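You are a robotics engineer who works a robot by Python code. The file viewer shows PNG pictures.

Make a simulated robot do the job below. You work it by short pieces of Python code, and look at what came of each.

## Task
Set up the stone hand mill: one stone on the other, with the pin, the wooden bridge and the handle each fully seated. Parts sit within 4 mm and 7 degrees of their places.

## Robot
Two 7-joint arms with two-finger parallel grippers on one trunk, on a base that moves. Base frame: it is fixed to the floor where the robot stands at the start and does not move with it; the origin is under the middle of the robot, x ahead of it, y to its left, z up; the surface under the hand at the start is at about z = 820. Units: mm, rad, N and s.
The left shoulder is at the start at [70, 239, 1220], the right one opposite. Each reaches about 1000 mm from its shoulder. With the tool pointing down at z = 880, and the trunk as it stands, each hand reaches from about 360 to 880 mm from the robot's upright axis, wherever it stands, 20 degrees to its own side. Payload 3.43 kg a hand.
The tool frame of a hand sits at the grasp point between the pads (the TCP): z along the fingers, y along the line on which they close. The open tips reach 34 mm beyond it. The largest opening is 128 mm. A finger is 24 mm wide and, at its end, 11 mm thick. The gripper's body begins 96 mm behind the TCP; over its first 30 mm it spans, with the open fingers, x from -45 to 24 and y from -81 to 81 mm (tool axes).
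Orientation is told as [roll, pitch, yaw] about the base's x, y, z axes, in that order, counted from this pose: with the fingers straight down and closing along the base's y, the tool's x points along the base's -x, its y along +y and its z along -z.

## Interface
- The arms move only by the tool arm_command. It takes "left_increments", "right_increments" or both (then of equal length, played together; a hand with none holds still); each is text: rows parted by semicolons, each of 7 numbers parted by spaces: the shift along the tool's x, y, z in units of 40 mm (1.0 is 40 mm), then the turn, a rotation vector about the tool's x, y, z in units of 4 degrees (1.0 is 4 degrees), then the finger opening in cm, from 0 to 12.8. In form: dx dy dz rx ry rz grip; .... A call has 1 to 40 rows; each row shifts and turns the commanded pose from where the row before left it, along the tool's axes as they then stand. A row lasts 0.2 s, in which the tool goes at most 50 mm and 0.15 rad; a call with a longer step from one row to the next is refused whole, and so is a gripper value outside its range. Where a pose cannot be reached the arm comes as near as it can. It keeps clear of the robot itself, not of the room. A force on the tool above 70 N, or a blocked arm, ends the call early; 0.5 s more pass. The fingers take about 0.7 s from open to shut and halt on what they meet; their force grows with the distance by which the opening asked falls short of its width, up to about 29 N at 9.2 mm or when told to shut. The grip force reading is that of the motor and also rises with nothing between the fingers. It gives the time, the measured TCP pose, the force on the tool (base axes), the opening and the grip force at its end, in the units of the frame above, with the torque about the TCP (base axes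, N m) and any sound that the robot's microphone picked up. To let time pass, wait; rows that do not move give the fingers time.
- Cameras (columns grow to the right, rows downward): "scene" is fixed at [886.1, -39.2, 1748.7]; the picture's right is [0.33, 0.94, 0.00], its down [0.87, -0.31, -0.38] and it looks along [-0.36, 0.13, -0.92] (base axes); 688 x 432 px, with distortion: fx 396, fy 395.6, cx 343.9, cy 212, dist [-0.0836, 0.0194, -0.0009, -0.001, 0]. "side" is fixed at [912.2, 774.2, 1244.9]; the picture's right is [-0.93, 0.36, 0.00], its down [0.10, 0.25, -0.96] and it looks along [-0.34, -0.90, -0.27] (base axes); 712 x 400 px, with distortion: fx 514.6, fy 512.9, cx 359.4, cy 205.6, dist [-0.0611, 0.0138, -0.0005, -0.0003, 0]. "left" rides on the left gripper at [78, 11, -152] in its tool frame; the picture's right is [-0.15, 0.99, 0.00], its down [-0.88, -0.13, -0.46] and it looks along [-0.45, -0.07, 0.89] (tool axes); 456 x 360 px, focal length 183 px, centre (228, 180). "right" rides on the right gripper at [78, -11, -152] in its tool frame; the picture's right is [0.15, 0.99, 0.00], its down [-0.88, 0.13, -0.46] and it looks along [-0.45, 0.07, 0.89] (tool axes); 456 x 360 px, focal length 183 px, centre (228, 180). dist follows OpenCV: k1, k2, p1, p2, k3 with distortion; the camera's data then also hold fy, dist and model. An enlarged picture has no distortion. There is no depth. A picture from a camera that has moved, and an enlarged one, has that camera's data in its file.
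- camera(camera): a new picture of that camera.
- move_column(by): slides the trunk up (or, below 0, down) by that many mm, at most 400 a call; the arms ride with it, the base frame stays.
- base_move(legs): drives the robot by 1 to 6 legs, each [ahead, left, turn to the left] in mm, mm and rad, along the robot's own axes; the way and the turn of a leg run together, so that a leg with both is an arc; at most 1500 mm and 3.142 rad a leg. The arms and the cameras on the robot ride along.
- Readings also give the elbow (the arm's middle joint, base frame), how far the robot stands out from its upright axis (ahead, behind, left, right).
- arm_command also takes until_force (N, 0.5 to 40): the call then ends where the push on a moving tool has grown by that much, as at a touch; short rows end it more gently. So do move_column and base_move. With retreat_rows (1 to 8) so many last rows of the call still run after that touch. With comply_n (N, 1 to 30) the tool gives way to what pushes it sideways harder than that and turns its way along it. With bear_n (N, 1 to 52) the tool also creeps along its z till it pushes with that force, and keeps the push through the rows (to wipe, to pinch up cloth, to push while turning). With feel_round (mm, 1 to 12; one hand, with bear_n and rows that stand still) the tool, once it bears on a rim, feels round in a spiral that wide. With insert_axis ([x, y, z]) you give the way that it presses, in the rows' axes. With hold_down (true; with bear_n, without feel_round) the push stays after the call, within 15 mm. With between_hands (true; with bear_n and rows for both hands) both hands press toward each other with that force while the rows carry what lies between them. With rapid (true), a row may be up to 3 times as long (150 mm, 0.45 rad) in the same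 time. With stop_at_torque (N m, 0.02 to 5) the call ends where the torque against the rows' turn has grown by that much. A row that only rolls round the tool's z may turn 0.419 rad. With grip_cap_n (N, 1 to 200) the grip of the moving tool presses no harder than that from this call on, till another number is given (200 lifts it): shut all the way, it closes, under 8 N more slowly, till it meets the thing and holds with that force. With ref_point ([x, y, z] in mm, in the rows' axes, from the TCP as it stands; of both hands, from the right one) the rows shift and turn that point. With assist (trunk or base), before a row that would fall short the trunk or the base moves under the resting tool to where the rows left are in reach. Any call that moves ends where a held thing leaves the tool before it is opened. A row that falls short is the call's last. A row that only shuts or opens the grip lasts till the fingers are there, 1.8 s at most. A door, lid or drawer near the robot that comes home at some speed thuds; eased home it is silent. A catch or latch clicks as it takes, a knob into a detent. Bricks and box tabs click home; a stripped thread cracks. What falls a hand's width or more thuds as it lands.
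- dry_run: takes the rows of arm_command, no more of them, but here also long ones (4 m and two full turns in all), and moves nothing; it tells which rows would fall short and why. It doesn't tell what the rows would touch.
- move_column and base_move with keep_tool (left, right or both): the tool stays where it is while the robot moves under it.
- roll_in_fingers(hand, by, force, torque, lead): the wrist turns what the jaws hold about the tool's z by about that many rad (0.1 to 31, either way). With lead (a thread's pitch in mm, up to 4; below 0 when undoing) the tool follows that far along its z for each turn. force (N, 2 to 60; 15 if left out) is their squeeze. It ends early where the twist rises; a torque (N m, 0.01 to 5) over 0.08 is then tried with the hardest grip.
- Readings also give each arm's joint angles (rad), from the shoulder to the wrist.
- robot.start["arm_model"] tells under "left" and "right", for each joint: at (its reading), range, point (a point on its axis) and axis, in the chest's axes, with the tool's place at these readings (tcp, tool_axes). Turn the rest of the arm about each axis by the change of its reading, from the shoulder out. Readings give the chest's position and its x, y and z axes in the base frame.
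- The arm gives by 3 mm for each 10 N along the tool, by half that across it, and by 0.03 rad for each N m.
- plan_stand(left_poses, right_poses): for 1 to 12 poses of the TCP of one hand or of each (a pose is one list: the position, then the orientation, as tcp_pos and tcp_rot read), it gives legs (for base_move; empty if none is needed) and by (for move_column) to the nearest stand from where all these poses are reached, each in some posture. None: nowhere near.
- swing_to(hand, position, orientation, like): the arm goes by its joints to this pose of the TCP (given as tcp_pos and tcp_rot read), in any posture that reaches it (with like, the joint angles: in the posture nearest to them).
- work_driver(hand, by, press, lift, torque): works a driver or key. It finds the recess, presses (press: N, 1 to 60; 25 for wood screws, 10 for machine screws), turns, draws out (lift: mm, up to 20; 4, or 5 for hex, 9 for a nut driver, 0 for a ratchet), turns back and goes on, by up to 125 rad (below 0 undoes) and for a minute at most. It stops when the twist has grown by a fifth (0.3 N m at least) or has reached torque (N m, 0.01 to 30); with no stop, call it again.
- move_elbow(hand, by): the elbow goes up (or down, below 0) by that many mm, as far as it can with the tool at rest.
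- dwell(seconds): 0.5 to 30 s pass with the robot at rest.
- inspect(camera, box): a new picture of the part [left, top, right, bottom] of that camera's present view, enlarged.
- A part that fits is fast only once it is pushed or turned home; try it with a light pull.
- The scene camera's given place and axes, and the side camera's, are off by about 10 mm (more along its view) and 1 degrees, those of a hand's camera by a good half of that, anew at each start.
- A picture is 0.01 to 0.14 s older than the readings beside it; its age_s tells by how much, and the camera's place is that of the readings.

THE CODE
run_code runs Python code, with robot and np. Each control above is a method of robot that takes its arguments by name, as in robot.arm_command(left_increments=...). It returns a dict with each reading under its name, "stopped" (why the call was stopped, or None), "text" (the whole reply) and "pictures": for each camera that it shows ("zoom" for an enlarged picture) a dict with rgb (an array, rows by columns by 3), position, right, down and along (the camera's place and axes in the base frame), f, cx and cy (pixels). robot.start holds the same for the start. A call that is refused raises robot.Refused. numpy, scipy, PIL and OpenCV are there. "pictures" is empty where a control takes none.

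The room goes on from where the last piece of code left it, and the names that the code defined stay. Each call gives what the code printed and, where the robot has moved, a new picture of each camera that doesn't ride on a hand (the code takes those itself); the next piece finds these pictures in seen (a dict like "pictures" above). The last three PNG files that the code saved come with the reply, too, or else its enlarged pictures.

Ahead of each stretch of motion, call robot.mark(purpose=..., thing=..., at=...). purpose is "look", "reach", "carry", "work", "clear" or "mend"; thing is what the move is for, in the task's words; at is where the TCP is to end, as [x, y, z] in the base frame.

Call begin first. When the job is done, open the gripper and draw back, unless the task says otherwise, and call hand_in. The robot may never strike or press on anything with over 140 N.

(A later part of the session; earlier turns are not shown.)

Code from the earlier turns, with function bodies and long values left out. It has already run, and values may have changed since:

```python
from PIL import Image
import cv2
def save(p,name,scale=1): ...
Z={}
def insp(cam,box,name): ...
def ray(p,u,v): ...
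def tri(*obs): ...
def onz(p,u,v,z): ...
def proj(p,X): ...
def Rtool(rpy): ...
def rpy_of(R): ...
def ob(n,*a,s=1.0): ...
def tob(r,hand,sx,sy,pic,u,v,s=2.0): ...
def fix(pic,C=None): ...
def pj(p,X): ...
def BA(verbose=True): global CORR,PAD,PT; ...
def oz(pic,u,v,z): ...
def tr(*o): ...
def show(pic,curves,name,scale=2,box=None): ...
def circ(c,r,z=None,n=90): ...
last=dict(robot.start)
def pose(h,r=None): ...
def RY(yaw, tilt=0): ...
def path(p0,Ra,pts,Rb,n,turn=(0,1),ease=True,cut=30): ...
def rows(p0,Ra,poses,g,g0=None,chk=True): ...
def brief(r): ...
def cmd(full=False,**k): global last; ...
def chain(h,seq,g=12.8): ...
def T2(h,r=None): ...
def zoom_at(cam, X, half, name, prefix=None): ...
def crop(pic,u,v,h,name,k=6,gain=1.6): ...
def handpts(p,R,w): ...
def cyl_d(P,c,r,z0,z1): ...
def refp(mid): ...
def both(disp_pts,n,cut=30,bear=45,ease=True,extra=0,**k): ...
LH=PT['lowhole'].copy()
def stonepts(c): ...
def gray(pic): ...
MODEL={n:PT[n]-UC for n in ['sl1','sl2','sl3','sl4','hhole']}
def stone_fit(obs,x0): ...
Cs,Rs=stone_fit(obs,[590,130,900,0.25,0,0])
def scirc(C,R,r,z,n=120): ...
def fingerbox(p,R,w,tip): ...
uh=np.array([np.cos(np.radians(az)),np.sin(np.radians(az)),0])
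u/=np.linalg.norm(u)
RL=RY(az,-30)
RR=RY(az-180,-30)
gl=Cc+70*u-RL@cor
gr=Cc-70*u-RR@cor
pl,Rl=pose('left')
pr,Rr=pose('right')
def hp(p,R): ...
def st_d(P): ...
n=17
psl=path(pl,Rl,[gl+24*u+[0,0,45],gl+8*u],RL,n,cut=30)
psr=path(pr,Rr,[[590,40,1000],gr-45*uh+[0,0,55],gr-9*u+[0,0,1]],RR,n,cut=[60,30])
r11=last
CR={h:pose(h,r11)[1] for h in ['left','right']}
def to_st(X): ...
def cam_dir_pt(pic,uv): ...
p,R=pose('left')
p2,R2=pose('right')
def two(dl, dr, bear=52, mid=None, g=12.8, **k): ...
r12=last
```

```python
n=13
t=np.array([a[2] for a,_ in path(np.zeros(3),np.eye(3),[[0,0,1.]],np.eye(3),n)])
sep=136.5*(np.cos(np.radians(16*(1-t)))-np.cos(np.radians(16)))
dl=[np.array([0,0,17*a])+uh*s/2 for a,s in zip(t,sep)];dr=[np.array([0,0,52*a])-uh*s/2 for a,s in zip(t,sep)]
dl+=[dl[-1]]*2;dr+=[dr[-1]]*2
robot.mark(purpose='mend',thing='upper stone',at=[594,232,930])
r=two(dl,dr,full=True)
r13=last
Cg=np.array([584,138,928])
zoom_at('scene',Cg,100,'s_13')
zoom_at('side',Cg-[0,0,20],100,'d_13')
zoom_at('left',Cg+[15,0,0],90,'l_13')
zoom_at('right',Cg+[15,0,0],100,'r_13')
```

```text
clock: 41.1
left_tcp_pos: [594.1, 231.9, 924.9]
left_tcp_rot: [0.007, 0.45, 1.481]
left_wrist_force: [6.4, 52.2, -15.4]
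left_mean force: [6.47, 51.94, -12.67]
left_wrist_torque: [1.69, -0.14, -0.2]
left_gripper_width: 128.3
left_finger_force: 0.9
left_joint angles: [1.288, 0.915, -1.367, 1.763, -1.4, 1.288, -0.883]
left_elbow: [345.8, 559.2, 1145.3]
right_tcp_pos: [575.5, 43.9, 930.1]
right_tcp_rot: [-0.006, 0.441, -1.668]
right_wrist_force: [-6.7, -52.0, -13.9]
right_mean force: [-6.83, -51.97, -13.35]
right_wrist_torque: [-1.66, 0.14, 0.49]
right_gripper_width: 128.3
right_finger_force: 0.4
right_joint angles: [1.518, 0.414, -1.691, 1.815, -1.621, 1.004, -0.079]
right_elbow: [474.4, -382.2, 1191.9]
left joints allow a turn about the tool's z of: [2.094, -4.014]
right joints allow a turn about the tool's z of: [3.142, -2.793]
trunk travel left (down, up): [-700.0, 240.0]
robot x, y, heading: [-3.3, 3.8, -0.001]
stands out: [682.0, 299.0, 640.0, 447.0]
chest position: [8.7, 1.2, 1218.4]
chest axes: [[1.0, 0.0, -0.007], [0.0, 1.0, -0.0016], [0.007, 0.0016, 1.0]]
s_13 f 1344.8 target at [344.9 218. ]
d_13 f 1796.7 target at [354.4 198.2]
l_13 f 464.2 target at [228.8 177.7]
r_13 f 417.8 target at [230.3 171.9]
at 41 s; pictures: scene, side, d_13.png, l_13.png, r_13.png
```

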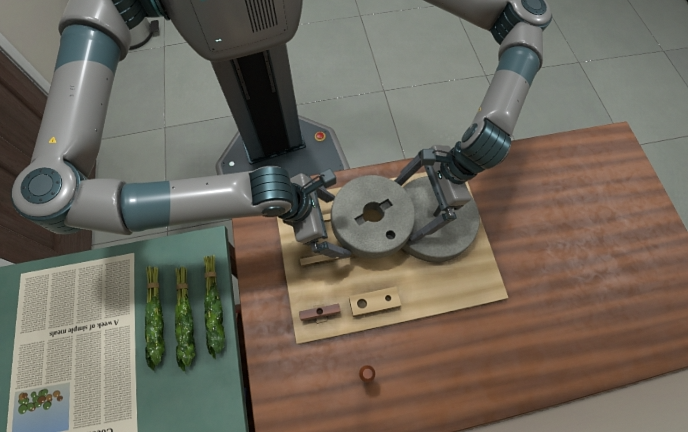

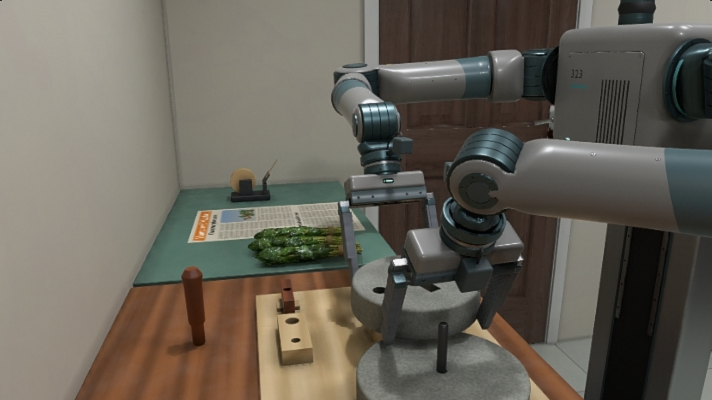

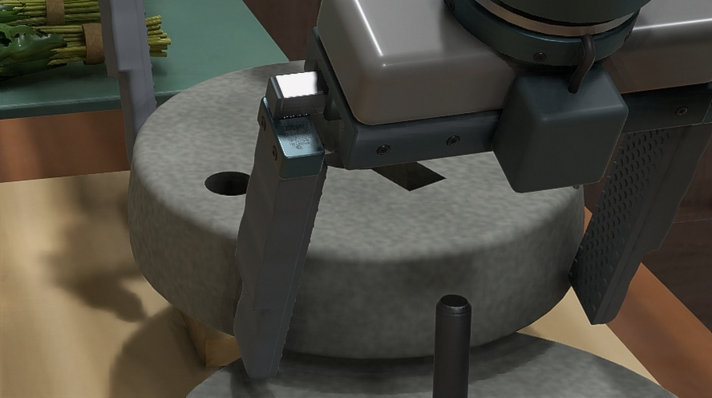

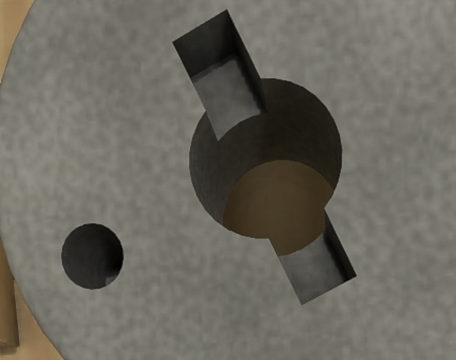

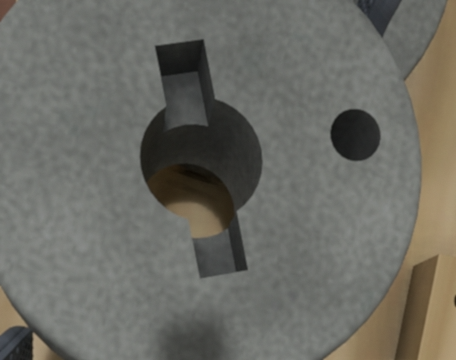

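```python
def subpix(pic,uv):
    g=gray(pic);c=np.array(uv,np.float32).reshape(-1,1,2)
    return cv2.cornerSubPix(g,c.copy(),(4,4),(-1,-1),(3,30,0.01)).reshape(-1,2)+0.5
def mk(pic,L):
    names=['sl1','sl2','sl3','sl4','hhole'];return [(n,pic,a[0],a[1]) for n,a in zip(names,L) if a is not None]
O12l=mk('l_12',[(351,252),(301,276),(248.5,81.5),(203.5,101),(113.5,245)])
O12r=mk('r_12',[(136.5,9),None,(180.5,302.5),(231,293),(370.5,128)])
O13l=mk('l_13',[(356.5,276),(303,305),(226.5,9.5),(172,41),(92.5,256)])
O13r=mk('r_13',[(155,45),(204.5,39.5),(200.5,278),(247.5,269.5),(355.5,134.5)])
def contacts(r,h,C,R):
    p,Rt=pose(h,r);return [((p+Rt@np.array([12,sy*64,35])-C)@R).round(1) for sy in(-1,1)]
for nm,r_,Ol,Or,x0 in [(12,r12,O12l,O12r,[583,128,910,.28,0,-.05]),(13,r13,O13l,O13r,[584,138,930,0,0,-.05])]:
    C,R=stone_fit(Ol,x0);print(nm,'left cam',contacts(r_,'left',C,R))
    C,R=stone_fit(Or,x0);print(nm,'right cam',contacts(r_,'right',C,R))
    C,R=stone_fit(Ol+Or,x0);print(nm,'both',contacts(r_,'left',C,R),contacts(r_,'right',C,R))
C13,R13=C,R
p,Rt=pose('left')
show('d_13',[fingerbox(p,Rt,128,35),scirc(C13,R13,94,-45),scirc(C13,R13,95,-35)],'a.png')
```

```text
centre [582.4 128.5 909.8] rotvec deg [15.95 -0.99 -3.41] axis [-0.025 -0.274  0.961] rms 0.35
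12 left cam [array([ 67.3,  66.4, -34.2]), array([-60.6,  71.3, -33.8])]
centre [583.8 129.4 910.2] rotvec deg [14.01 -0.74 -3.59] axis [-0.02  -0.242  0.97 ] rms 0.21
12 right cam [array([-68.2, -67.3, -37.5]), array([ 59.7, -71.2, -37.1])]
centre [583.  128.8 910.3] rotvec deg [15.93 -1.02 -3.29] axis [-0.025 -0.274  0.961] rms 1.31
12 both [array([ 66.9,  65.8, -34.6]), array([-61. ,  70.9, -34.2])] [array([-68. , -67.6, -35.2]), array([ 60. , -72.1, -35.1])]
centre [585.9 138.9 933.6] rotvec deg [-2.35 -0.47 -2.98] axis [-0.007  0.041  0.999] rms 0.18
13 left cam [array([ 65.7,  66.1, -33.3]), array([-62.2,  71.3, -31.1])]
centre [586.2 138.8 934.9] rotvec deg [-2.35  0.88 -3.43] axis [0.017 0.04  0.999] rms 0.46
13 right cam [array([-67.8, -66. , -34.7]), array([ 60.2, -70.4, -33.8])]
centre [586.1 139.1 934.2] rotvec deg [-1.95  0.68 -3.27] axis [0.013 0.034 0.999] rms 0.53
13 both [array([ 65.9,  66. , -33.1]), array([-62. ,  70.6, -33.5])] [array([-68. , -66.3, -33.3]), array([ 59.9, -71.1, -32.8])]
at 41 s; pictures: a.png
```

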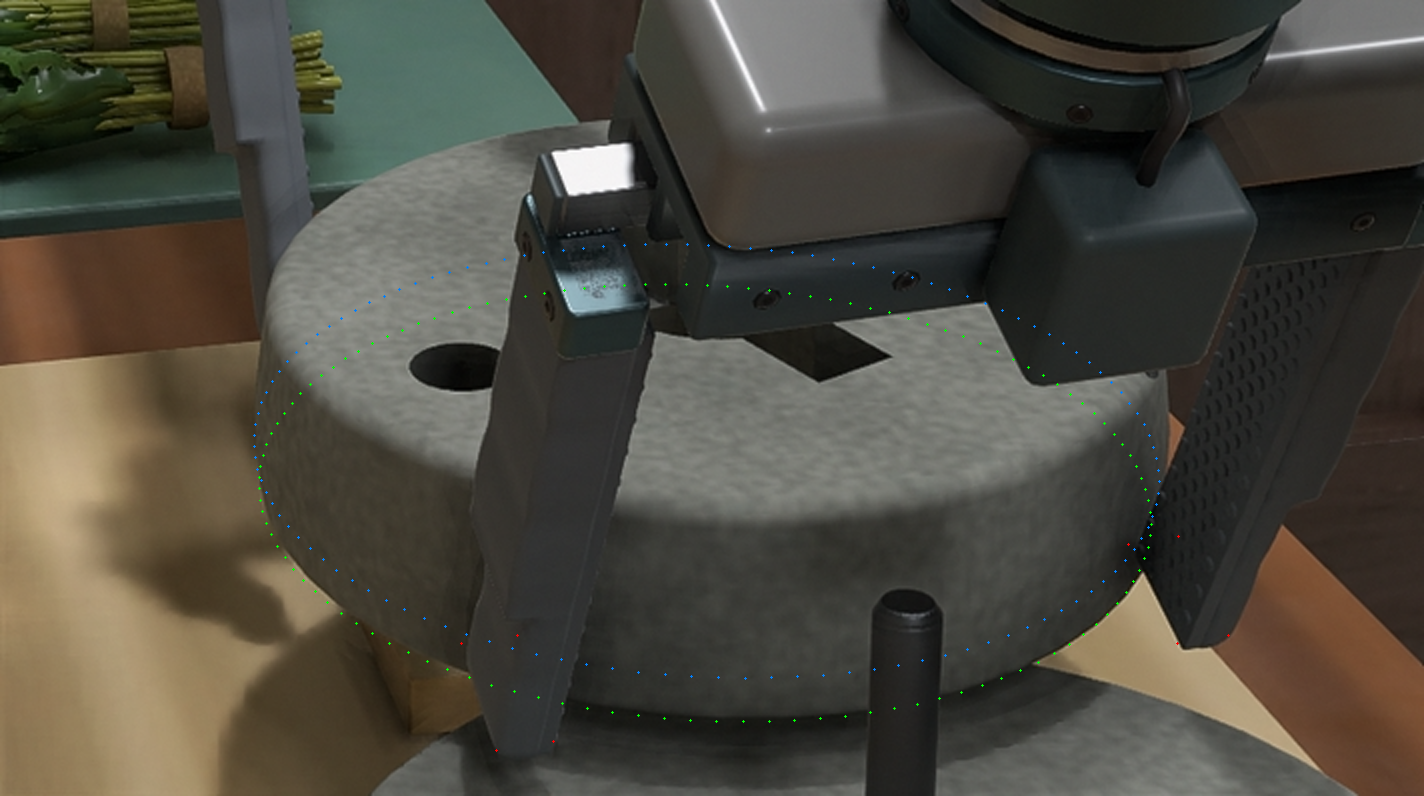

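```python
def slow(pts,n,dz=0,cut=20,ramp=0.25,**k):
    ps=[a for a,_ in path(np.zeros(3),np.eye(3),pts,np.eye(3),n,cut=cut)]
    w=np.arange(1,n+1)/n
    print('peak mm/s',max(np.linalg.norm(np.diff([np.zeros(3)]+ps,axis=0),axis=1))*5)
    return two([a+[0,0,dz*x] for a,x in zip(ps,w)],[a-[0,0,dz*x] for a,x in zip(ps,w)],**k)
D=(LH-C13)[:2];print(D)
robot.mark(purpose='carry',thing='upper stone',at=[629,381,915])
r=slow([[0,0,45],[D[0]*0.12,D[1]*0.12,70]],11,dz=2.5)
r14=last
Cg=C13+[D[0]*0.12,D[1]*0.12,70]
zoom_at('side',Cg-[0,0,40],100,'d_14')
zoom_at('left',Cg+[15,0,0],90,'l_14')
zoom_at('right',Cg+[15,0,0],100,'r_14')
```

```text
[ 35.12848346 148.73023337]
peak mm/s 42.42129060953243
stopped: None clock 43.7
left [599.4, 249.4, 999.0] [0.009, 0.452, 1.482] F [6.5, 50.5, -14.5] T [1.73, -0.13, -0.2] w 128.3 gf 1.2 q [1.384, 0.937, -1.307, 1.756, -1.316, 1.41, -0.873] elb [346.2, 568.5, 1174.2]
right [580.2, 61.5, 996.3] [-0.006, 0.441, -1.667] F [-7.1, -51.5, -15.4] T [-1.62, 0.07, 0.57] w 128.3 gf 0.9 q [1.602, 0.38, -1.623, 1.796, -1.522, 1.084, -0.07] elb [480.3, -368.2, 1231.7]
d_14 f 1803.5 target at [354.2 198.3]
l_14 f 464.2 target at [228.3 181.9]
r_14 f 417.8 target at [228.1 156.9]
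at 44 s; pictures: scene, side, d_14.png, l_14.png, r_14.png
```

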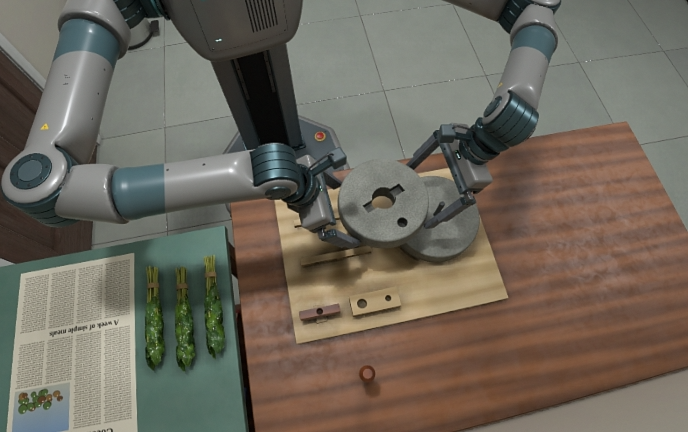

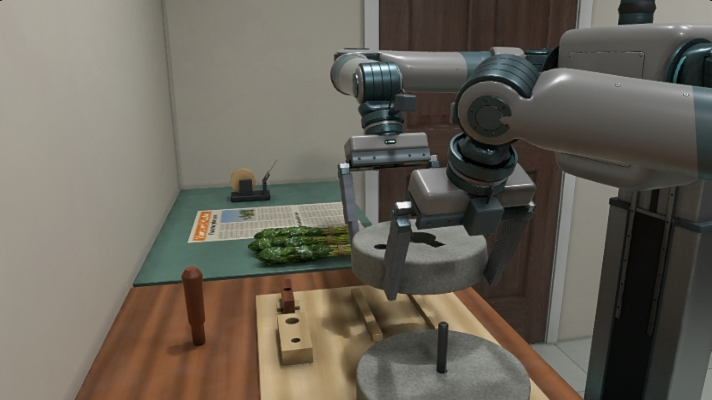

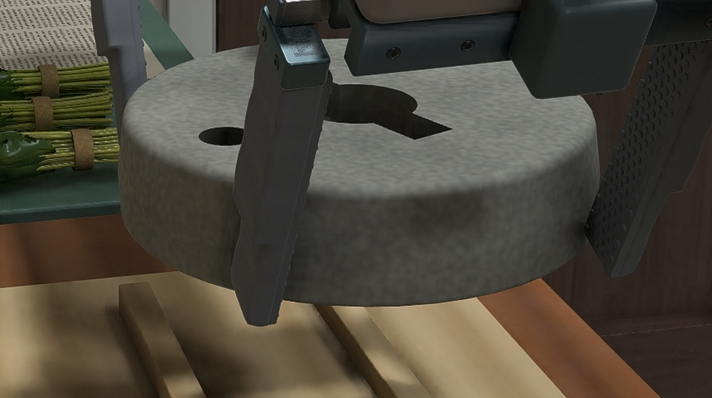

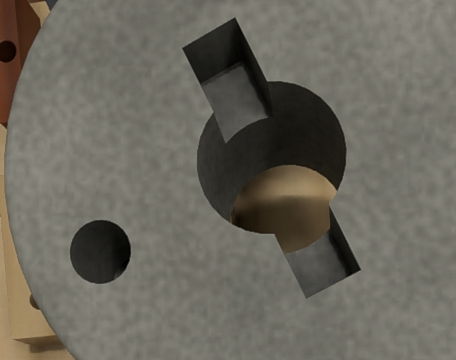

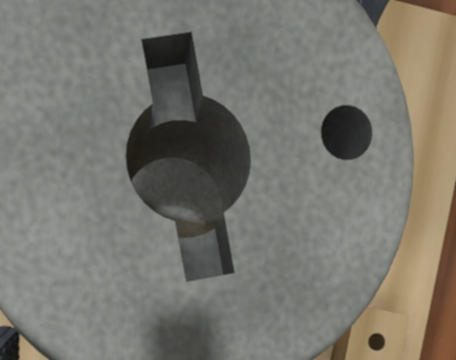

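```python
O14=mk('l_14',[(361,269.5),(307.5,298),(235,17.5),(182,47.5),(100.5,251.5)])+mk('r_14',[(141,38.5),(191.5,32),(186.5,281.5),(234.5,273),(346.5,132)])
C14,R14=stone_fit(O14,[590,157,1004,0,0,-.05])
print(contacts(r14,'left',C14,R14),contacts(r14,'right',C14,R14),'bottom',C14[2]-45,'to go',(LH-C14)[:2])
```

```text
centre [ 589.8  154.1 1006.1] rotvec deg [ 0.58  0.47 -3.2 ] axis [ 0.008 -0.01   1.   ] rms 0.45
[array([ 67.3,  66.9, -33.9]), array([-60.6,  71.6, -34. ])] [array([-67.3, -65.2, -35.9]), array([ 60.6, -70. , -35.5])] bottom 961.0877984186283 to go [ 31.42767519 133.6543649 ]
at 44 s; pictures: none, as the robot has not moved
```

```python
D=(LH-C14)[:2];dn=LH[2]+9-(C14[2]-45)
r=slow([[D[0],D[1],0],[D[0],D[1],dn]],30,dz=-0.7,cut=12)
r15=last
Cg=C14+[D[0],D[1],dn]
zoom_at('scene',Cg,100,'s_15')
zoom_at('side',Cg-[0,0,20],130,'d_15')
zoom_at('left',Cg+[15,0,0],90,'l_15')
zoom_at('right',Cg+[15,0,0],100,'r_15')
```

```text
peak mm/s 43.1957233976926
stopped: None clock 50.2
left [630.1, 383.7, 927.3] [0.009, 0.454, 1.491] F [8.3, 52.0, -12.9] T [1.64, -0.18, 0.01] w 128.3 gf 0.6 q [1.25, 1.023, -1.269, 1.461, -1.309, 1.435, -1.271] elb [310.7, 588.5, 1148.9]
right [612.7, 195.1, 921.5] [-0.003, 0.438, -1.655] F [-9.5, -51.7, -16.8] T [-1.72, 0.15, 0.87] w 128.3 gf 0.1 q [1.484, 0.051, -1.658, 1.41, -1.585, 1.028, -0.14] elb [497.6, -230.4, 1177.6]
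s_15 f 1329.6 target at [338.  218.4]
d_15 f 1352.1 target at [354.9 247.9]
l_15 f 464.2 target at [228.1 176.2]
r_15 f 417.8 target at [229.4 159.9]
at 50 s; pictures: scene, side, d_15.png, l_15.png, r_15.png
```

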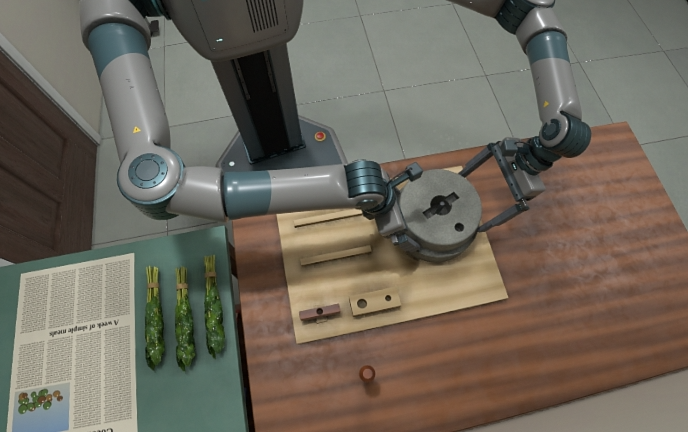

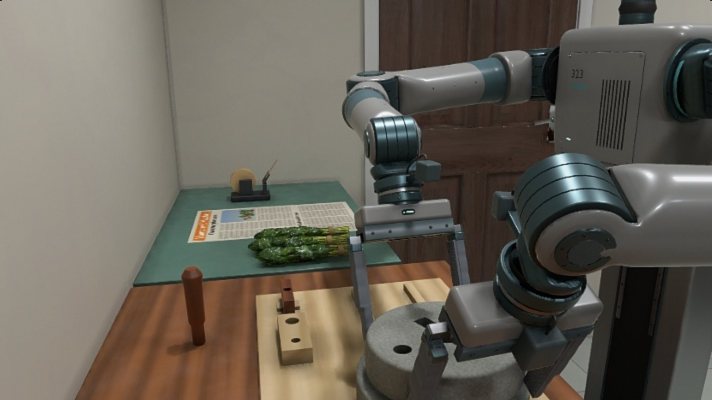

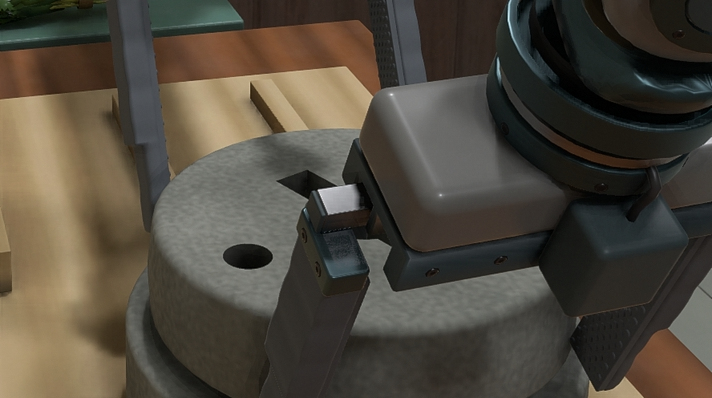

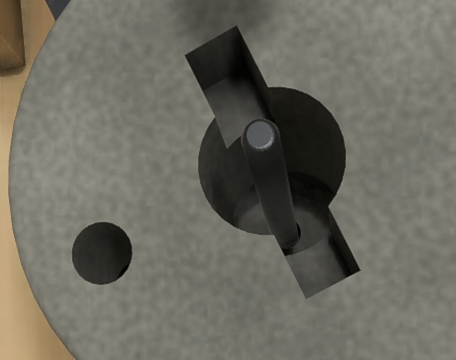

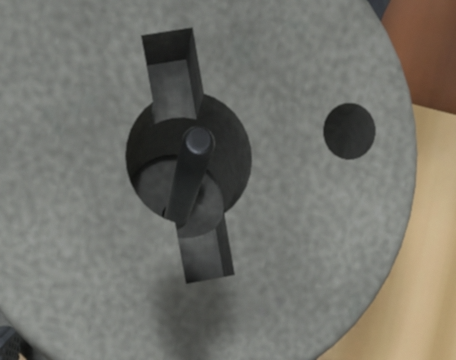

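```python
O15=mk('l_15',[(360.5,270.5),(307.5,298.5),(237,26),(184.5,55.5),(102,253)])+mk('r_15',[(141,35.5),(192,28),(186,283),(234.5,274.5),(349.5,131)])
C15,R15=stone_fit(O15,[621,288,933,0,0,-.05])
print(contacts(r15,'left',C15,R15),contacts(r15,'right',C15,R15),'bottom',C15[2]-45,'to go',(LH-C15)[:2])
print('pin top',tr(('l_15',261,134),('r_15',198,140.5)))
print('bottom centre',C15-45*R15[:,2],'rim z',scirc(C15,R15,94,-45)[:,2].min(),scirc(C15,R15,94,-45)[:,2].max())
for h in ['left','right']:
    p,Rt=pose(h);fb=fingerbox(p,Rt,128,36);print(h,fb[:,2].round(1),np.linalg.norm(fb[:,:2]-LH[:2],axis=1).round(0))
insp('scene',[400,175,490,245],'s_15b')
```

```text
centre [621.1 286.8 932.1] rotvec deg [ 2.08  0.06 -2.6 ] axis [ 0.    -0.036  0.999] rms 1.01
[array([ 67.4,  67.5, -33.8]), array([-60.5,  72.4, -33.2])] [array([-67.2, -65.2, -34.8]), array([ 60.7, -70. , -34.8])] bottom 887.0923354644405 to go [0.16638914 1.01321746]
pin top (array([622.3, 286.3, 945.1]), [0.3, 0.3])
bottom centre [621.09377557 288.41323268 887.12188503] rim z 883.7159237625239 890.5278463057588
left [889.2 889.1 899.7 899.6 890.2 890.3 900.7 900.8] [112. 118.  95. 103. 111. 118.  94. 102.]
right [884.  884.  894.2 894.2 883.6 883.6 893.8 893.8] [110. 117.  93. 101. 109. 116.  92. 100.]
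s_15b (433, 688, 3) {'position': array([ 886.1,  -39.2, 1748.7]), 'right': array([0.332 , 0.9433, 0.    ]), 'down': array([ 0.8716, -0.3068, -0.3825]), 'along': array([-0.3608,  0.127 , -0.924 ]), 'f': 2418.9, 'cx': -279.8, 'cy': 228.6, 'age_s': 0.083}
at 50 s; pictures: s_15b.png
```

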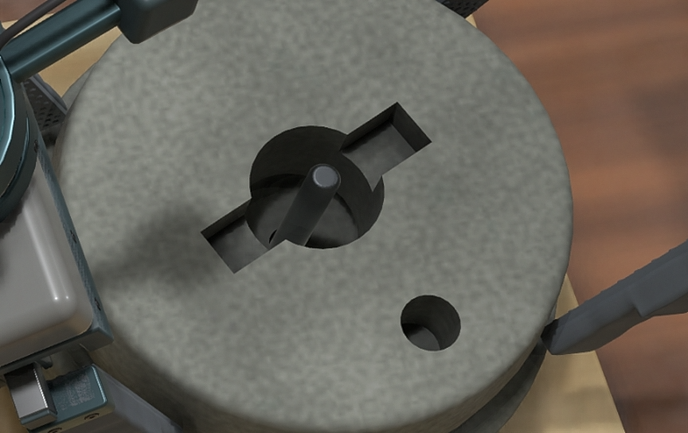

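```python
n=9
dl=[];dr=[]
for i in range(1,n+1):
    a=min(1,i/3);z=-17.5*i/n
    dl.append([0.4*a,-0.6*a,z-2.5*a]);dr.append([0.4*a,-0.6*a,z+2.5*a])
dl+=[dl[-1]];dr+=[dr[-1]]
r=two(dl,dr,full=True)
r16=last
Cg=np.array([621.3,287.8,923.3])
zoom_at('left',Cg+[15,0,0],90,'l_16')
zoom_at('right',Cg+[15,0,0],100,'r_16')
insp('scene',[400,175,490,245],'s_16')
```

```text
clock: 52.5
left_tcp_pos: [629.0, 384.0, 917.0]
left_tcp_rot: [-0.002, 0.47, 1.481]
left_wrist_force: [7.6, 53.8, 6.9]
left_wrist_torque: [1.17, -0.14, -0.09]
left_gripper_width: 128.3
left_finger_force: 0.8
left_joint angles: [1.223, 1.014, -1.265, 1.431, -1.302, 1.414, -1.307]
left_elbow: [311.4, 586.7, 1139.0]
right_tcp_pos: [611.9, 194.8, 918.5]
right_tcp_rot: [0.006, 0.46, -1.651]
right_wrist_force: [-7.5, -51.1, 1.7]
right_wrist_torque: [-1.29, 0.01, 0.74]
right_gripper_width: 128.3
right_finger_force: 0.6
right_joint angles: [1.466, 0.056, -1.66, 1.405, -1.602, 1.002, -0.148]
right_elbow: [497.9, -230.0, 1171.1]
left joints allow a turn about the tool's z of: [1.571, -4.363]
right joints allow a turn about the tool's z of: [3.142, -2.793]
trunk travel left (down, up): [-700.0, 240.0]
robot x, y, heading: [-3.3, 3.8, -0.001]
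stands out: [715.0, 299.0, 664.0, 307.0]
chest position: [4.5, 2.1, 1219.4]
chest axes: [[1.0, 0.0, -0.0034], [0.0, 1.0, -0.0017], [0.0034, 0.0017, 1.0]]
l_16 f 464.2 target at [229.8 178.2]
r_16 f 417.8 target at [228.5 167.7]
s_16 (433, 688, 3) {'position': array([ 886.1,  -39.2, 1748.7]), 'right': array([0.332 , 0.9433, 0.    ]), 'down': array([ 0.8716, -0.3068, -0.3825]), 'along': array([-0.3608,  0.127 , -0.924 ]), 'f': 2418.9, 'cx': -279.8, 'cy': 228.6, 'age_s': 0.058}
at 52 s; pictures: scene, side, l_16.png, r_16.png, s_16.png
```

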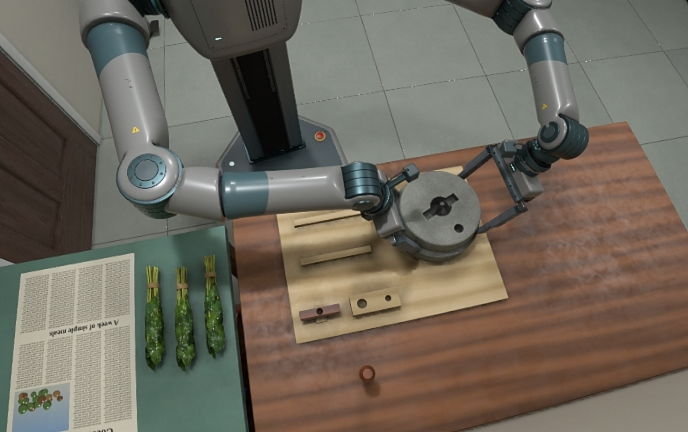

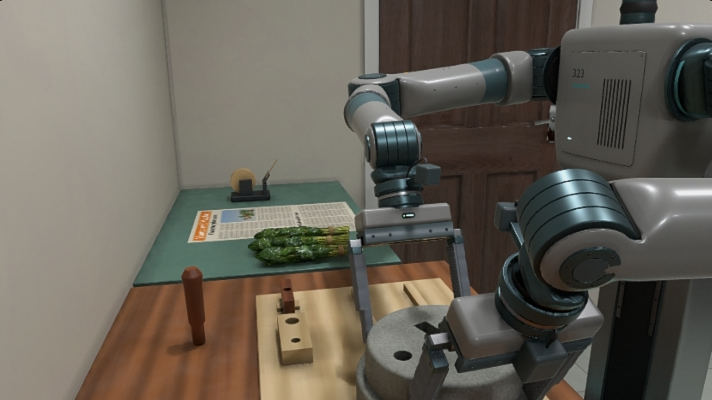

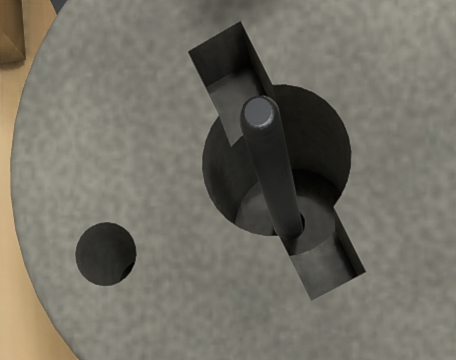

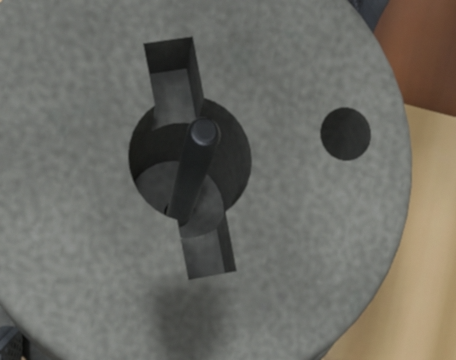

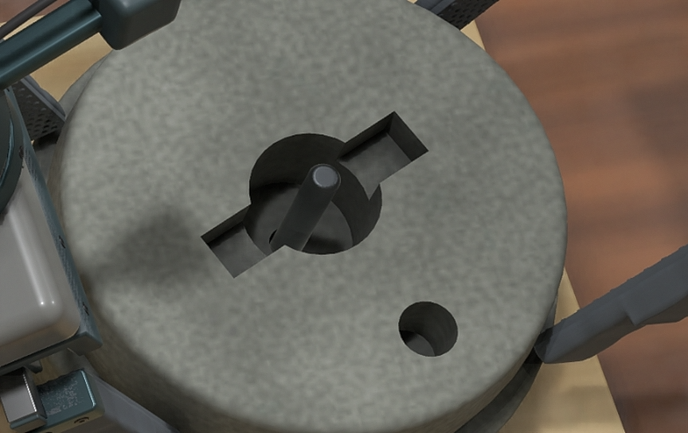

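```python
O16l=mk('l_16',[(366,271.5),(312.5,300.5),(240.5,21.5),(188,52),(106,254)]);O16r=mk('r_16',[(143.5,43.5),(193,37),(189,279.5),(236.5,270.5),(345.5,133.5)])
O16s=mk('s_16',[(394.5,110.5),(428.5,150),(200.5,236.5),(234,277.5),(428,328.5)])
C16,R16=stone_fit(O16l+O16r,[621,288,923,0,0,-.05])
print('pin top hand cams',tr(('l_16',259.5,111.5),('r_16',204,131.5)))
print('scene: centre',np.mean([oz('s_16',u,v,923.3) for _,_,u,v in O16s[:4]],0),'pin top',oz('s_16',325.5,176,943.5))
print('scene hole earlier',oz('s_low',345.7,193.7,878.3),oz('s_p3',334.5,239,878.3))
stone_fit(O16s+[('hhole','d_15',247.5,256.5)][:0],[621,288,923,0,0,-.05])
```

```text
centre [620.3 288.1 926. ] rotvec deg [-0.3  -0.05 -2.73] axis [-0.001  0.005  1.   ] rms 1.37
pin top hand cams (array([621.7, 286.3, 945.9]), [0.4, 0.4])
scene: centre [620.575 289.525 923.3  ] pin top [622.4 287.6 943.5]
scene hole earlier [621.3 287.9 878.3] [621.2 287.8 878.3]
centre [621.3 288.6 925.4] rotvec deg [-0.18  0.81 -2.74] axis [0.014 0.003 1.   ] rms 0.23
at 52 s; pictures: none, as the robot has not moved
```

```python
pl,_=pose('left');pr,_=pose('right')
w=(pl-pr)*[1,1,0];w/=np.linalg.norm(w)
n=13
dl=[a for a,_ in path(np.zeros(3),np.eye(3),[w*30+[0,0,5],w*38+[0,0,95]],np.eye(3),n,cut=12)]
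dr=[a for a,_ in path(np.zeros(3),np.eye(3),[-w*30+[0,0,3],-w*55+[0,0,90]],np.eye(3),n,cut=12)]
# equal, gentle release first
k=4
dl=[w*18*(i+1)/k+[0,0,3.5*(i+1)/k] for i in range(k)]+[a for a,_ in path(w*18+[0,0,3.5],np.eye(3),[w*32+[0,0,10],w*36+[0,0,95]],np.eye(3),6,cut=12)]
dr=[-w*18*(i+1)/k+[0,0,1.5*(i+1)/k] for i in range(k)]+[a for a,_ in path(-w*18+[0,0,1.5],np.eye(3),[-w*34+[0,0,8],-w*70+[0,0,85]],np.eye(3),6,cut=12)]
robot.mark(purpose='clear',thing='upper stone',at=[round(x) for x in pl+w*24+[0,0,92]])
r=two(dl,dr,bear=None)
r17=last
insp('scene',[400,175,490,245],'s_17')
insp('side',[350,290,540,400],'d_17')
zoom_at('left',Cg+[15,0,0],60,'l_17')
```

```text
stopped: None clock 55.5
left [632.1, 399.1, 1007.1] [-0.001, 0.525, 1.468] F [0.4, 0.0, 0.7] T [0.03, 0.01, 0.02] w 127.9 gf 0.0 q [1.333, 1.031, -1.197, 1.396, -1.213, 1.58, -1.304] elb [312.7, 590.2, 1174.4]
right [604.8, 145.8, 1001.8] [0.002, 0.52, -1.671] F [0.4, 0.0, 0.8] T [0.02, 0.01, -0.02] w 127.9 gf 0.2 q [1.562, 0.216, -1.576, 1.609, -1.543, 1.04, -0.087] elb [494.1, -300.1, 1210.3]
s_17 (433, 688, 3) {'position': array([ 886.1,  -39.2, 1748.7]), 'right': array([0.332 , 0.9433, 0.    ]), 'down': array([ 0.8716, -0.3068, -0.3825]), 'along': array([-0.3608,  0.127 , -0.924 ]), 'f': 2418.9, 'cx': -279.8, 'cy': 228.6, 'age_s': 0.097}
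d_17 (398, 712, 3) {'position': array([ 912.2,  774.2, 1244.9]), 'right': array([-0.9346,  0.3556,  0.    ]), 'down': array([ 0.0965,  0.2537, -0.9625]), 'along': array([-0.3423, -0.8995, -0.2714]), 'f': 1802.1, 'cx': 50.9, 'cy': -297.1, 'age_s': 0.111}
l_17 f 694.4 target at [229.2 181.2]
at 56 s; pictures: scene, side, s_17.png, d_17.png, l_17.png
```

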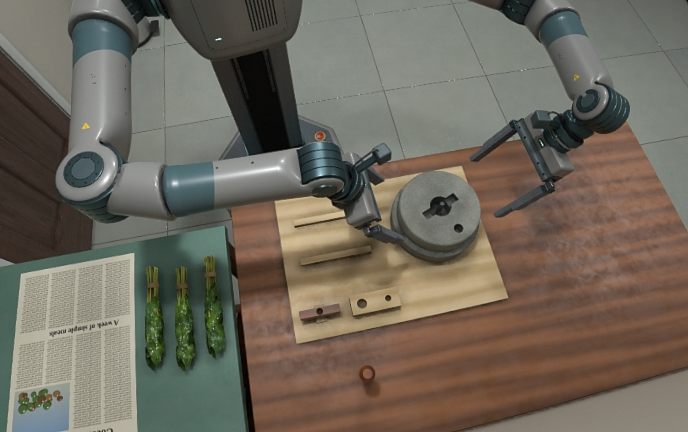

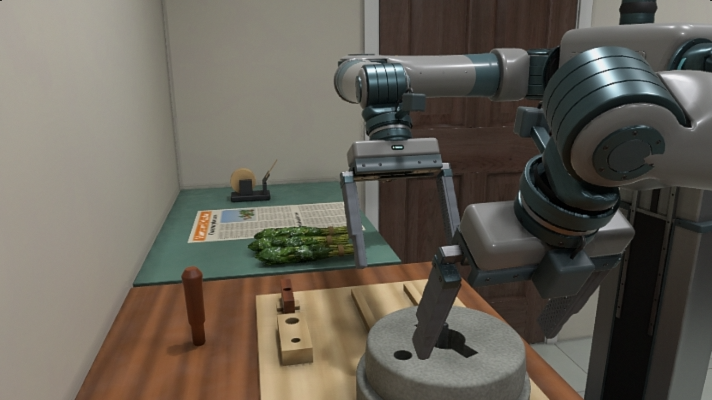

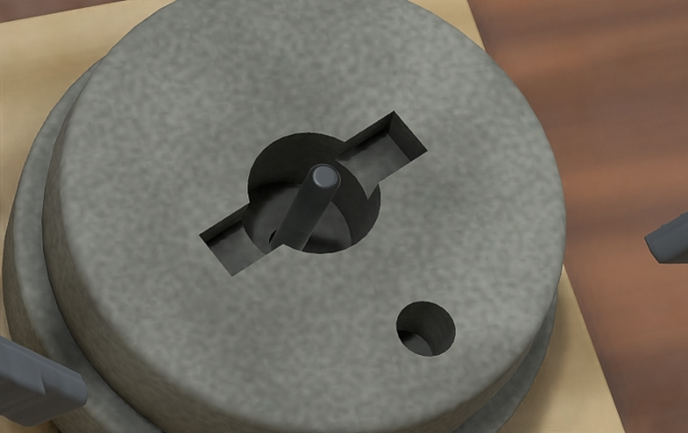

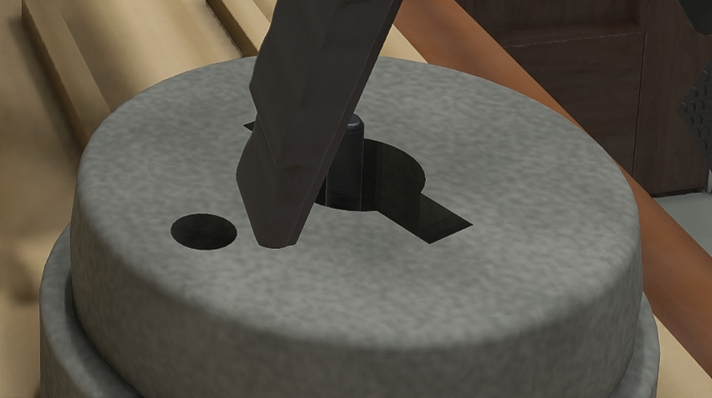

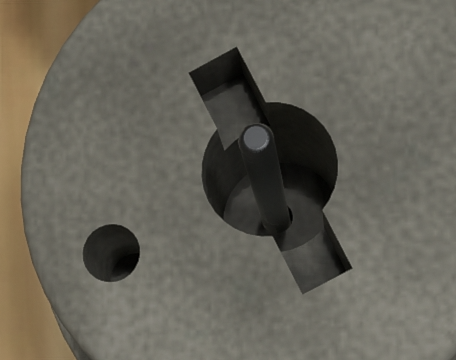

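```python
O17s=mk('s_17',[(393.5,110.5),(427.5,150.5),(199,235.5),(232.5,276.5),(426,328.5)])
O17d=mk('d_17',[(473,224.5),(430,243.5),None,None,(203.5,231.5)])
O17l=mk('l_17',[(352,267.5),(303.5,294),(236.5,46.5),(188.5,72.5),(111.5,253)])
print('fixed cams');C17,R17=stone_fit(O17s+O17d,[621,288,924,0,0,-.05])
print('all');C17a,R17a=stone_fit(O17s+O17d+O17l,[621,288,924,0,0,-.05])
print('pin top',tr(('s_17',325.5,176),('l_17',256.5,137.5)))
sdv0=MODEL['sl1']+MODEL['sl2']-MODEL['sl3']-MODEL['sl4'];sv=R17a@sdv0
slot_az=np.degrees(np.arctan2(sv[1],sv[0]));HH=C17a+R17a@MODEL['hhole'];print('slot az',slot_az,'handle hole',HH)
BC=np.mean([PT['br%d'%i] for i in range(1,5)],0);bv=PT['br2']+PT['br3']-PT['br1']-PT['br4'];br_az=np.degrees(np.arctan2(bv[1],bv[0]));print('bridge',BC,PT['bhole'],br_az)
pl,Rl=pose('left');pr,Rr=pose('right')
n=19
RB=RY(br_az)
psl=path(pl,Rl,[[700,120,1012],[BC[0],BC[1],975],[BC[0],BC[1],914]],RB,n,turn=(0.1,0.8),cut=[70,35])
psr=path(pr,Rr,[[470,-260,1050]],RY(-80,-20),15);psr+=[psr[-1]]*(n-15)
sl=rows(pl,Rl,psl,4.0,g0=12.8);sr=rows(pr,Rr,psr,12.8)
print(robot.dry_run(left_increments=sl,right_increments=sr)['text'])
print([(round(cyl_d(hp(a,b),LH,6,878,946)),round(cyl_d(hp(a,b),LH,96,828,926)),round(cyl_d(hp(a,b),PT['htop'],16,817,945)),round(np.linalg.norm(a-c))) for (a,b),(c,_) in zip(psl,psr)])
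```

```text
fixed cams
centre [620.2 289.2 923.2] rotvec deg [ 0.3   0.13 -3.1 ] axis [ 0.002 -0.005  1.   ] rms 0.52
all
centre [620.8 288.5 924.6] rotvec deg [-1.22  0.26 -2.78] axis [0.005 0.021 1.   ] rms 1.7
pin top (array([623. , 286.9, 945.2]), [0.0, 0.0])
slot az 103.64047793172426 handle hole [682.76185454 303.72983176 923.95492952]
bridge [737.84785734 -42.94118712 863.82000897] [738.03672099 -43.12103828 863.8692523 ] 81.4138567536769
every row is in reach
[(100, 47, 386, 257), (87, 43, 372, 262), (69, 42, 350, 270), (51, 43, 323, 278), (34, 43, 293, 286), (32, 43, 263, 294), (50, 43, 233, 303), (77, 44, 204, 313), (105, 46, 176, 324), (134, 60, 149, 336), (164, 83, 124, 348), (194, 109, 103, 361), (224, 137, 87, 369), (254, 165, 75, 369), (282, 195, 72, 361), (289, 213, 75, 358), (284, 209, 72, 364), (280, 202, 71, 369), (279, 200, 71, 371)]
at 56 s; pictures: scene, side
```

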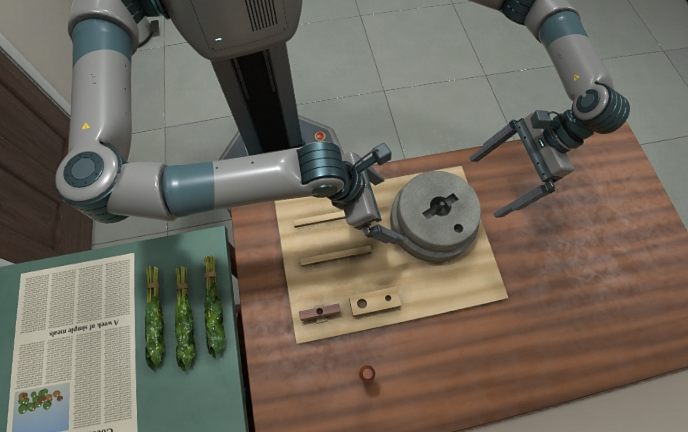

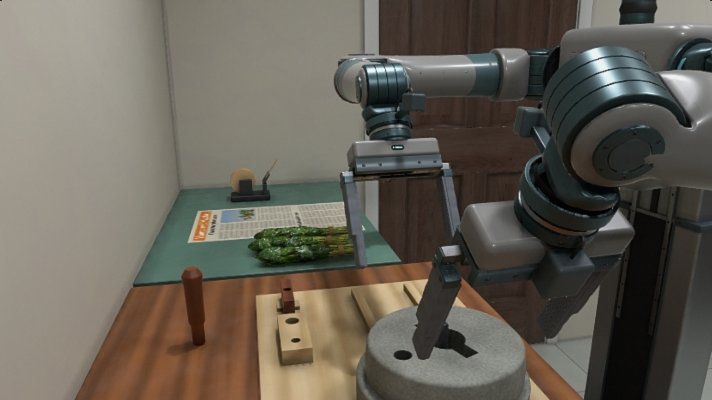

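```python
robot.mark(purpose='reach',thing='wooden bridge',at=[round(BC[0]),round(BC[1]),892])
r=cmd(left_increments=sl,right_increments=sr)
r18=last
zoom_at('left',BC,70,'l_18')
zoom_at('side',BC+[0,0,5],59,'d_18')
insp('side',[350,290,540,400],'d_18m')
insp('scene',[400,175,490,245],'s_18m')
save(Z['l_18'],'l_18.png',2);save(Z['d_18'],'d_18.png',1.5)
```

```text
stopped: None clock 60.6
left [736.6, -45.7, 913.7] [0.001, 0.001, 1.418] F [0.4, -0.1, 0.1] T [0.01, -0.01, -0.03] w 40.1 gf 0.1 q [1.45, -0.026, -1.539, 0.857, -1.686, 1.515, -0.838] elb [494.0, 195.2, 1172.9]
right [471.2, -260.1, 1050.3] [-0.002, 0.357, -1.395] F [0.2, 0.1, 0.3] T [-0.02, -0.01, 0.03] w 127.9 gf 0.0 q [1.639, 1.126, -1.506, 2.162, -1.248, 1.388, -0.716] elb [283.8, -612.8, 1242.9]
l_18 f 596.8 target at [231.1 181.1]
d_18 f 3008.8 target at [359.5 198.6]
d_18m (398, 712, 3) {'position': array([ 912.2,  774.2, 1244.9]), 'right': array([-0.9346,  0.3556,  0.    ]), 'down': array([ 0.0965,  0.2537, -0.9625]), 'along': array([-0.3423, -0.8995, -0.2714]), 'f': 1802.1, 'cx': 50.9, 'cy': -297.1, 'age_s': 0.079}
s_18m (433, 688, 3) {'position': array([ 886.1,  -39.2, 1748.7]), 'right': array([0.332 , 0.9433, 0.    ]), 'down': array([ 0.8716, -0.3068, -0.3825]), 'along': array([-0.3608,  0.127 , -0.924 ]), 'f': 2418.9, 'cx': -279.8, 'cy': 228.6, 'age_s': 0.065}
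at 61 s; pictures: scene, side, s_18m.png, l_18.png, d_18.png
```

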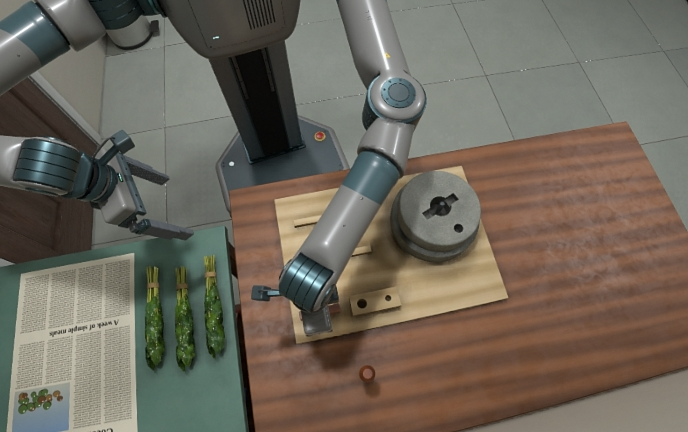

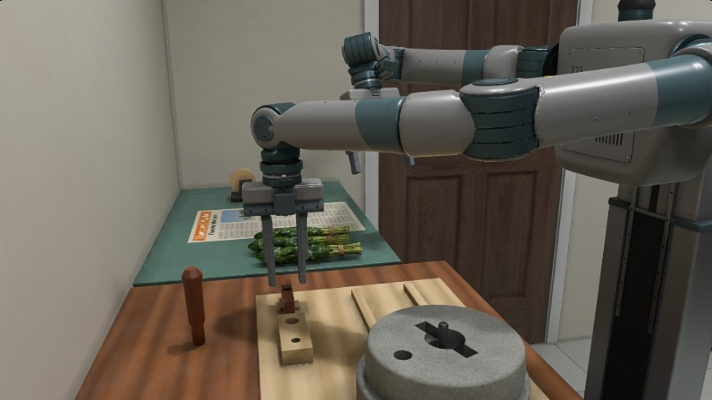

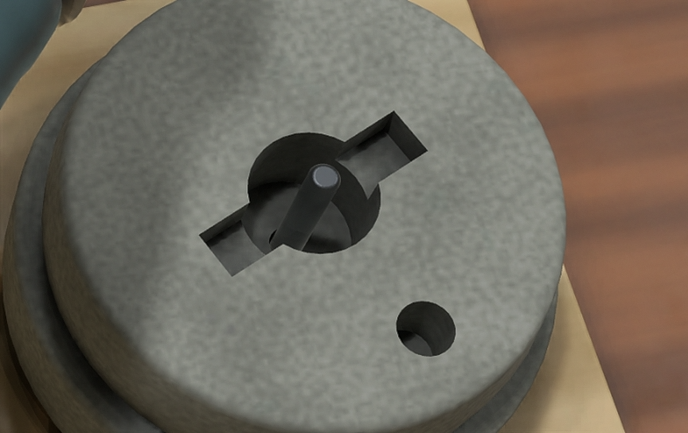

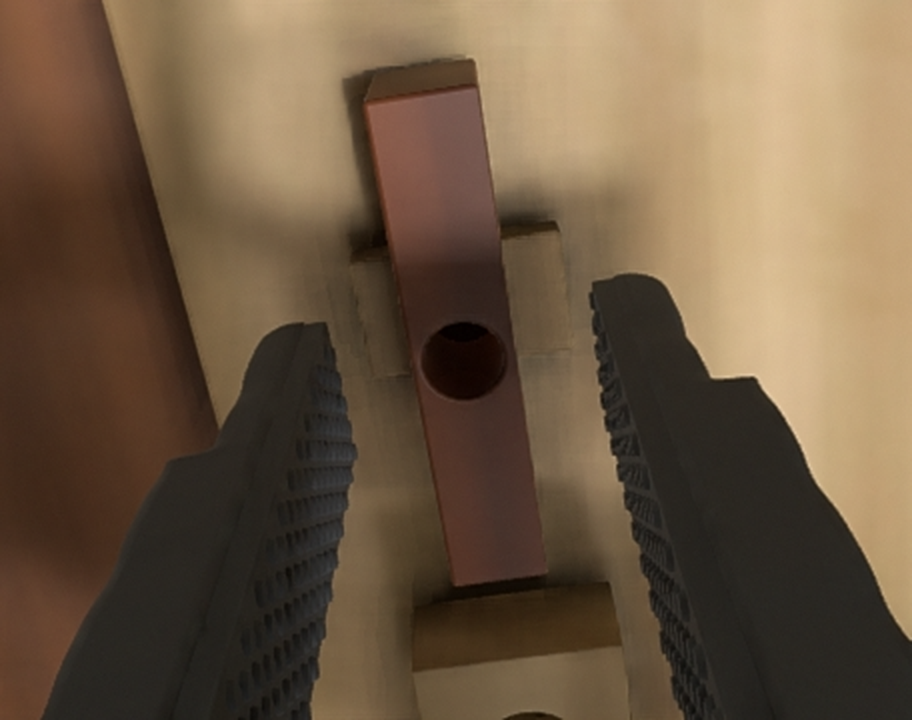

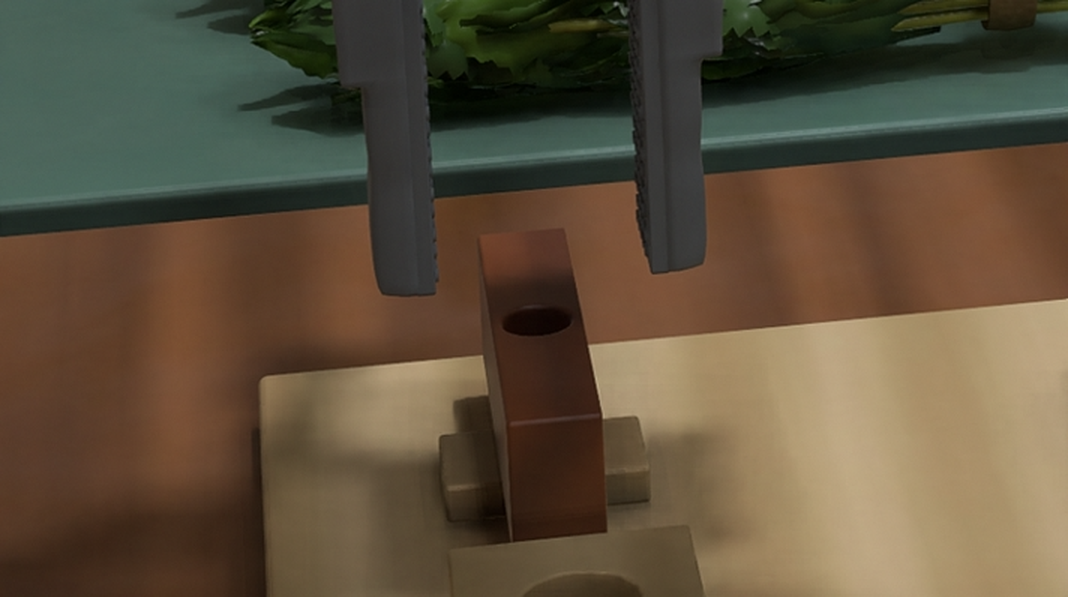

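```python
p,R=pose('left')
hb=tr(('l_18',463.5/2,360/2),('d_18',537/1.5,320/1.5));print('hole',hb,'in tool',(R.T@(hb[0]-p)).round(1))
print('corners',tr(('l_18',365/2,100/2),('d_18',479/1.5,236/1.5)),tr(('l_18',477/2,85/2),('d_18',563/1.5,229/1.5)),tr(('l_18',453/2,586/2),('d_18',510/1.5,423/1.5)),tr(('l_18',546/2,575/2),('d_18',601/1.5,415/1.5)))
for tipz in (34,36,38):
    print(tipz,[ (pj(fix('d_18'),p+R@np.array([-11.5,sy*20.9,tipz]))*1.5).round(0) for sy in(-1,1)],[ (pj(fix('l_18'),p+R@np.array([11.5,sy*20.9,tipz]))*2).round(0) for sy in(-1,1)])
print('bridge bottom',[(z,(pj(fix('l_18'),np.r_[PT['br1'][:2],z])*2).round(0),(pj(fix('l_18'),np.r_[PT['br4'][:2],z])*2).round(0)) for z in (863.8,841,839,837)])
```

```text
hole (array([737.9, -43.4, 864. ]), [0.5, 0.5]) in tool [-2.5 -1.  49.7]
corners (array([739.8, -88.6, 863.5]), [0.6, 0.6]) (array([722.8, -85.5, 863.6]), [0.7, 0.7]) (array([ 7.530e+02, -8.000e-01,  8.639e+02]), [0.1, 0.1]) (array([736. ,   2. , 863.9]), [0.4, 0.4])
34 [array([435., 274.]), array([652., 254.])] [array([319., 332.]), array([590., 293.])]
36 [array([436., 283.]), array([653., 264.])] [array([320., 328.]), array([589., 289.])]
38 [array([436., 293.]), array([653., 273.])] [array([322., 323.]), array([588., 284.])]
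bridge bottom [(863.8, array([473.,  87.]), array([363., 105.])), (841, array([472.,  64.]), array([373.,  81.])), (839, array([472.,  63.]), array([374.,  79.])), (837, array([472.,  61.]), array([374.,  77.]))]
at 61 s; pictures: none, as the robot has not moved
```

```python
p,R=pose('left')
g=np.array([737.9,-43.2,893.4])
ps=path(p,R,[g+[0,0,12],g],R,4,cut=5)
r=cmd(left_increments=rows(p,R,ps,2.8,g0=4.0)+'; 0 0 0 0 0 0 0')
r19=last
zoom_at('left',BC,70,'l_19')
zoom_at('side',BC+[0,0,5],59,'d_19')
save(Z['l_19'],'l_19.png',2);save(Z['d_19'],'d_19.png',1.5)
```

```text
stopped: None clock 62.2
left [736.6, -43.3, 893.4] [-0.003, -0.002, 1.42] F [0.5, 1.5, 2.5] T [0.02, -0.04, 0.02] w 17.4 gf 29.7 q [1.426, -0.026, -1.553, 0.85, -1.7, 1.487, -0.841] elb [490.2, 194.7, 1164.6]
right [470.9, -260.1, 1050.5] [-0.002, 0.357, -1.395] F [0.5, -0.3, 0.0] T [-0.02, -0.01, -0.02] w 127.9 gf 0.1 q [1.639, 1.126, -1.506, 2.162, -1.248, 1.388, -0.716] elb [283.8, -612.8, 1242.9]
l_19 f 594.3 target at [229.1 182. ]
d_19 f 3008.8 target at [359.5 198.6]
at 62 s; pictures: scene, side, l_19.png, d_19.png
```

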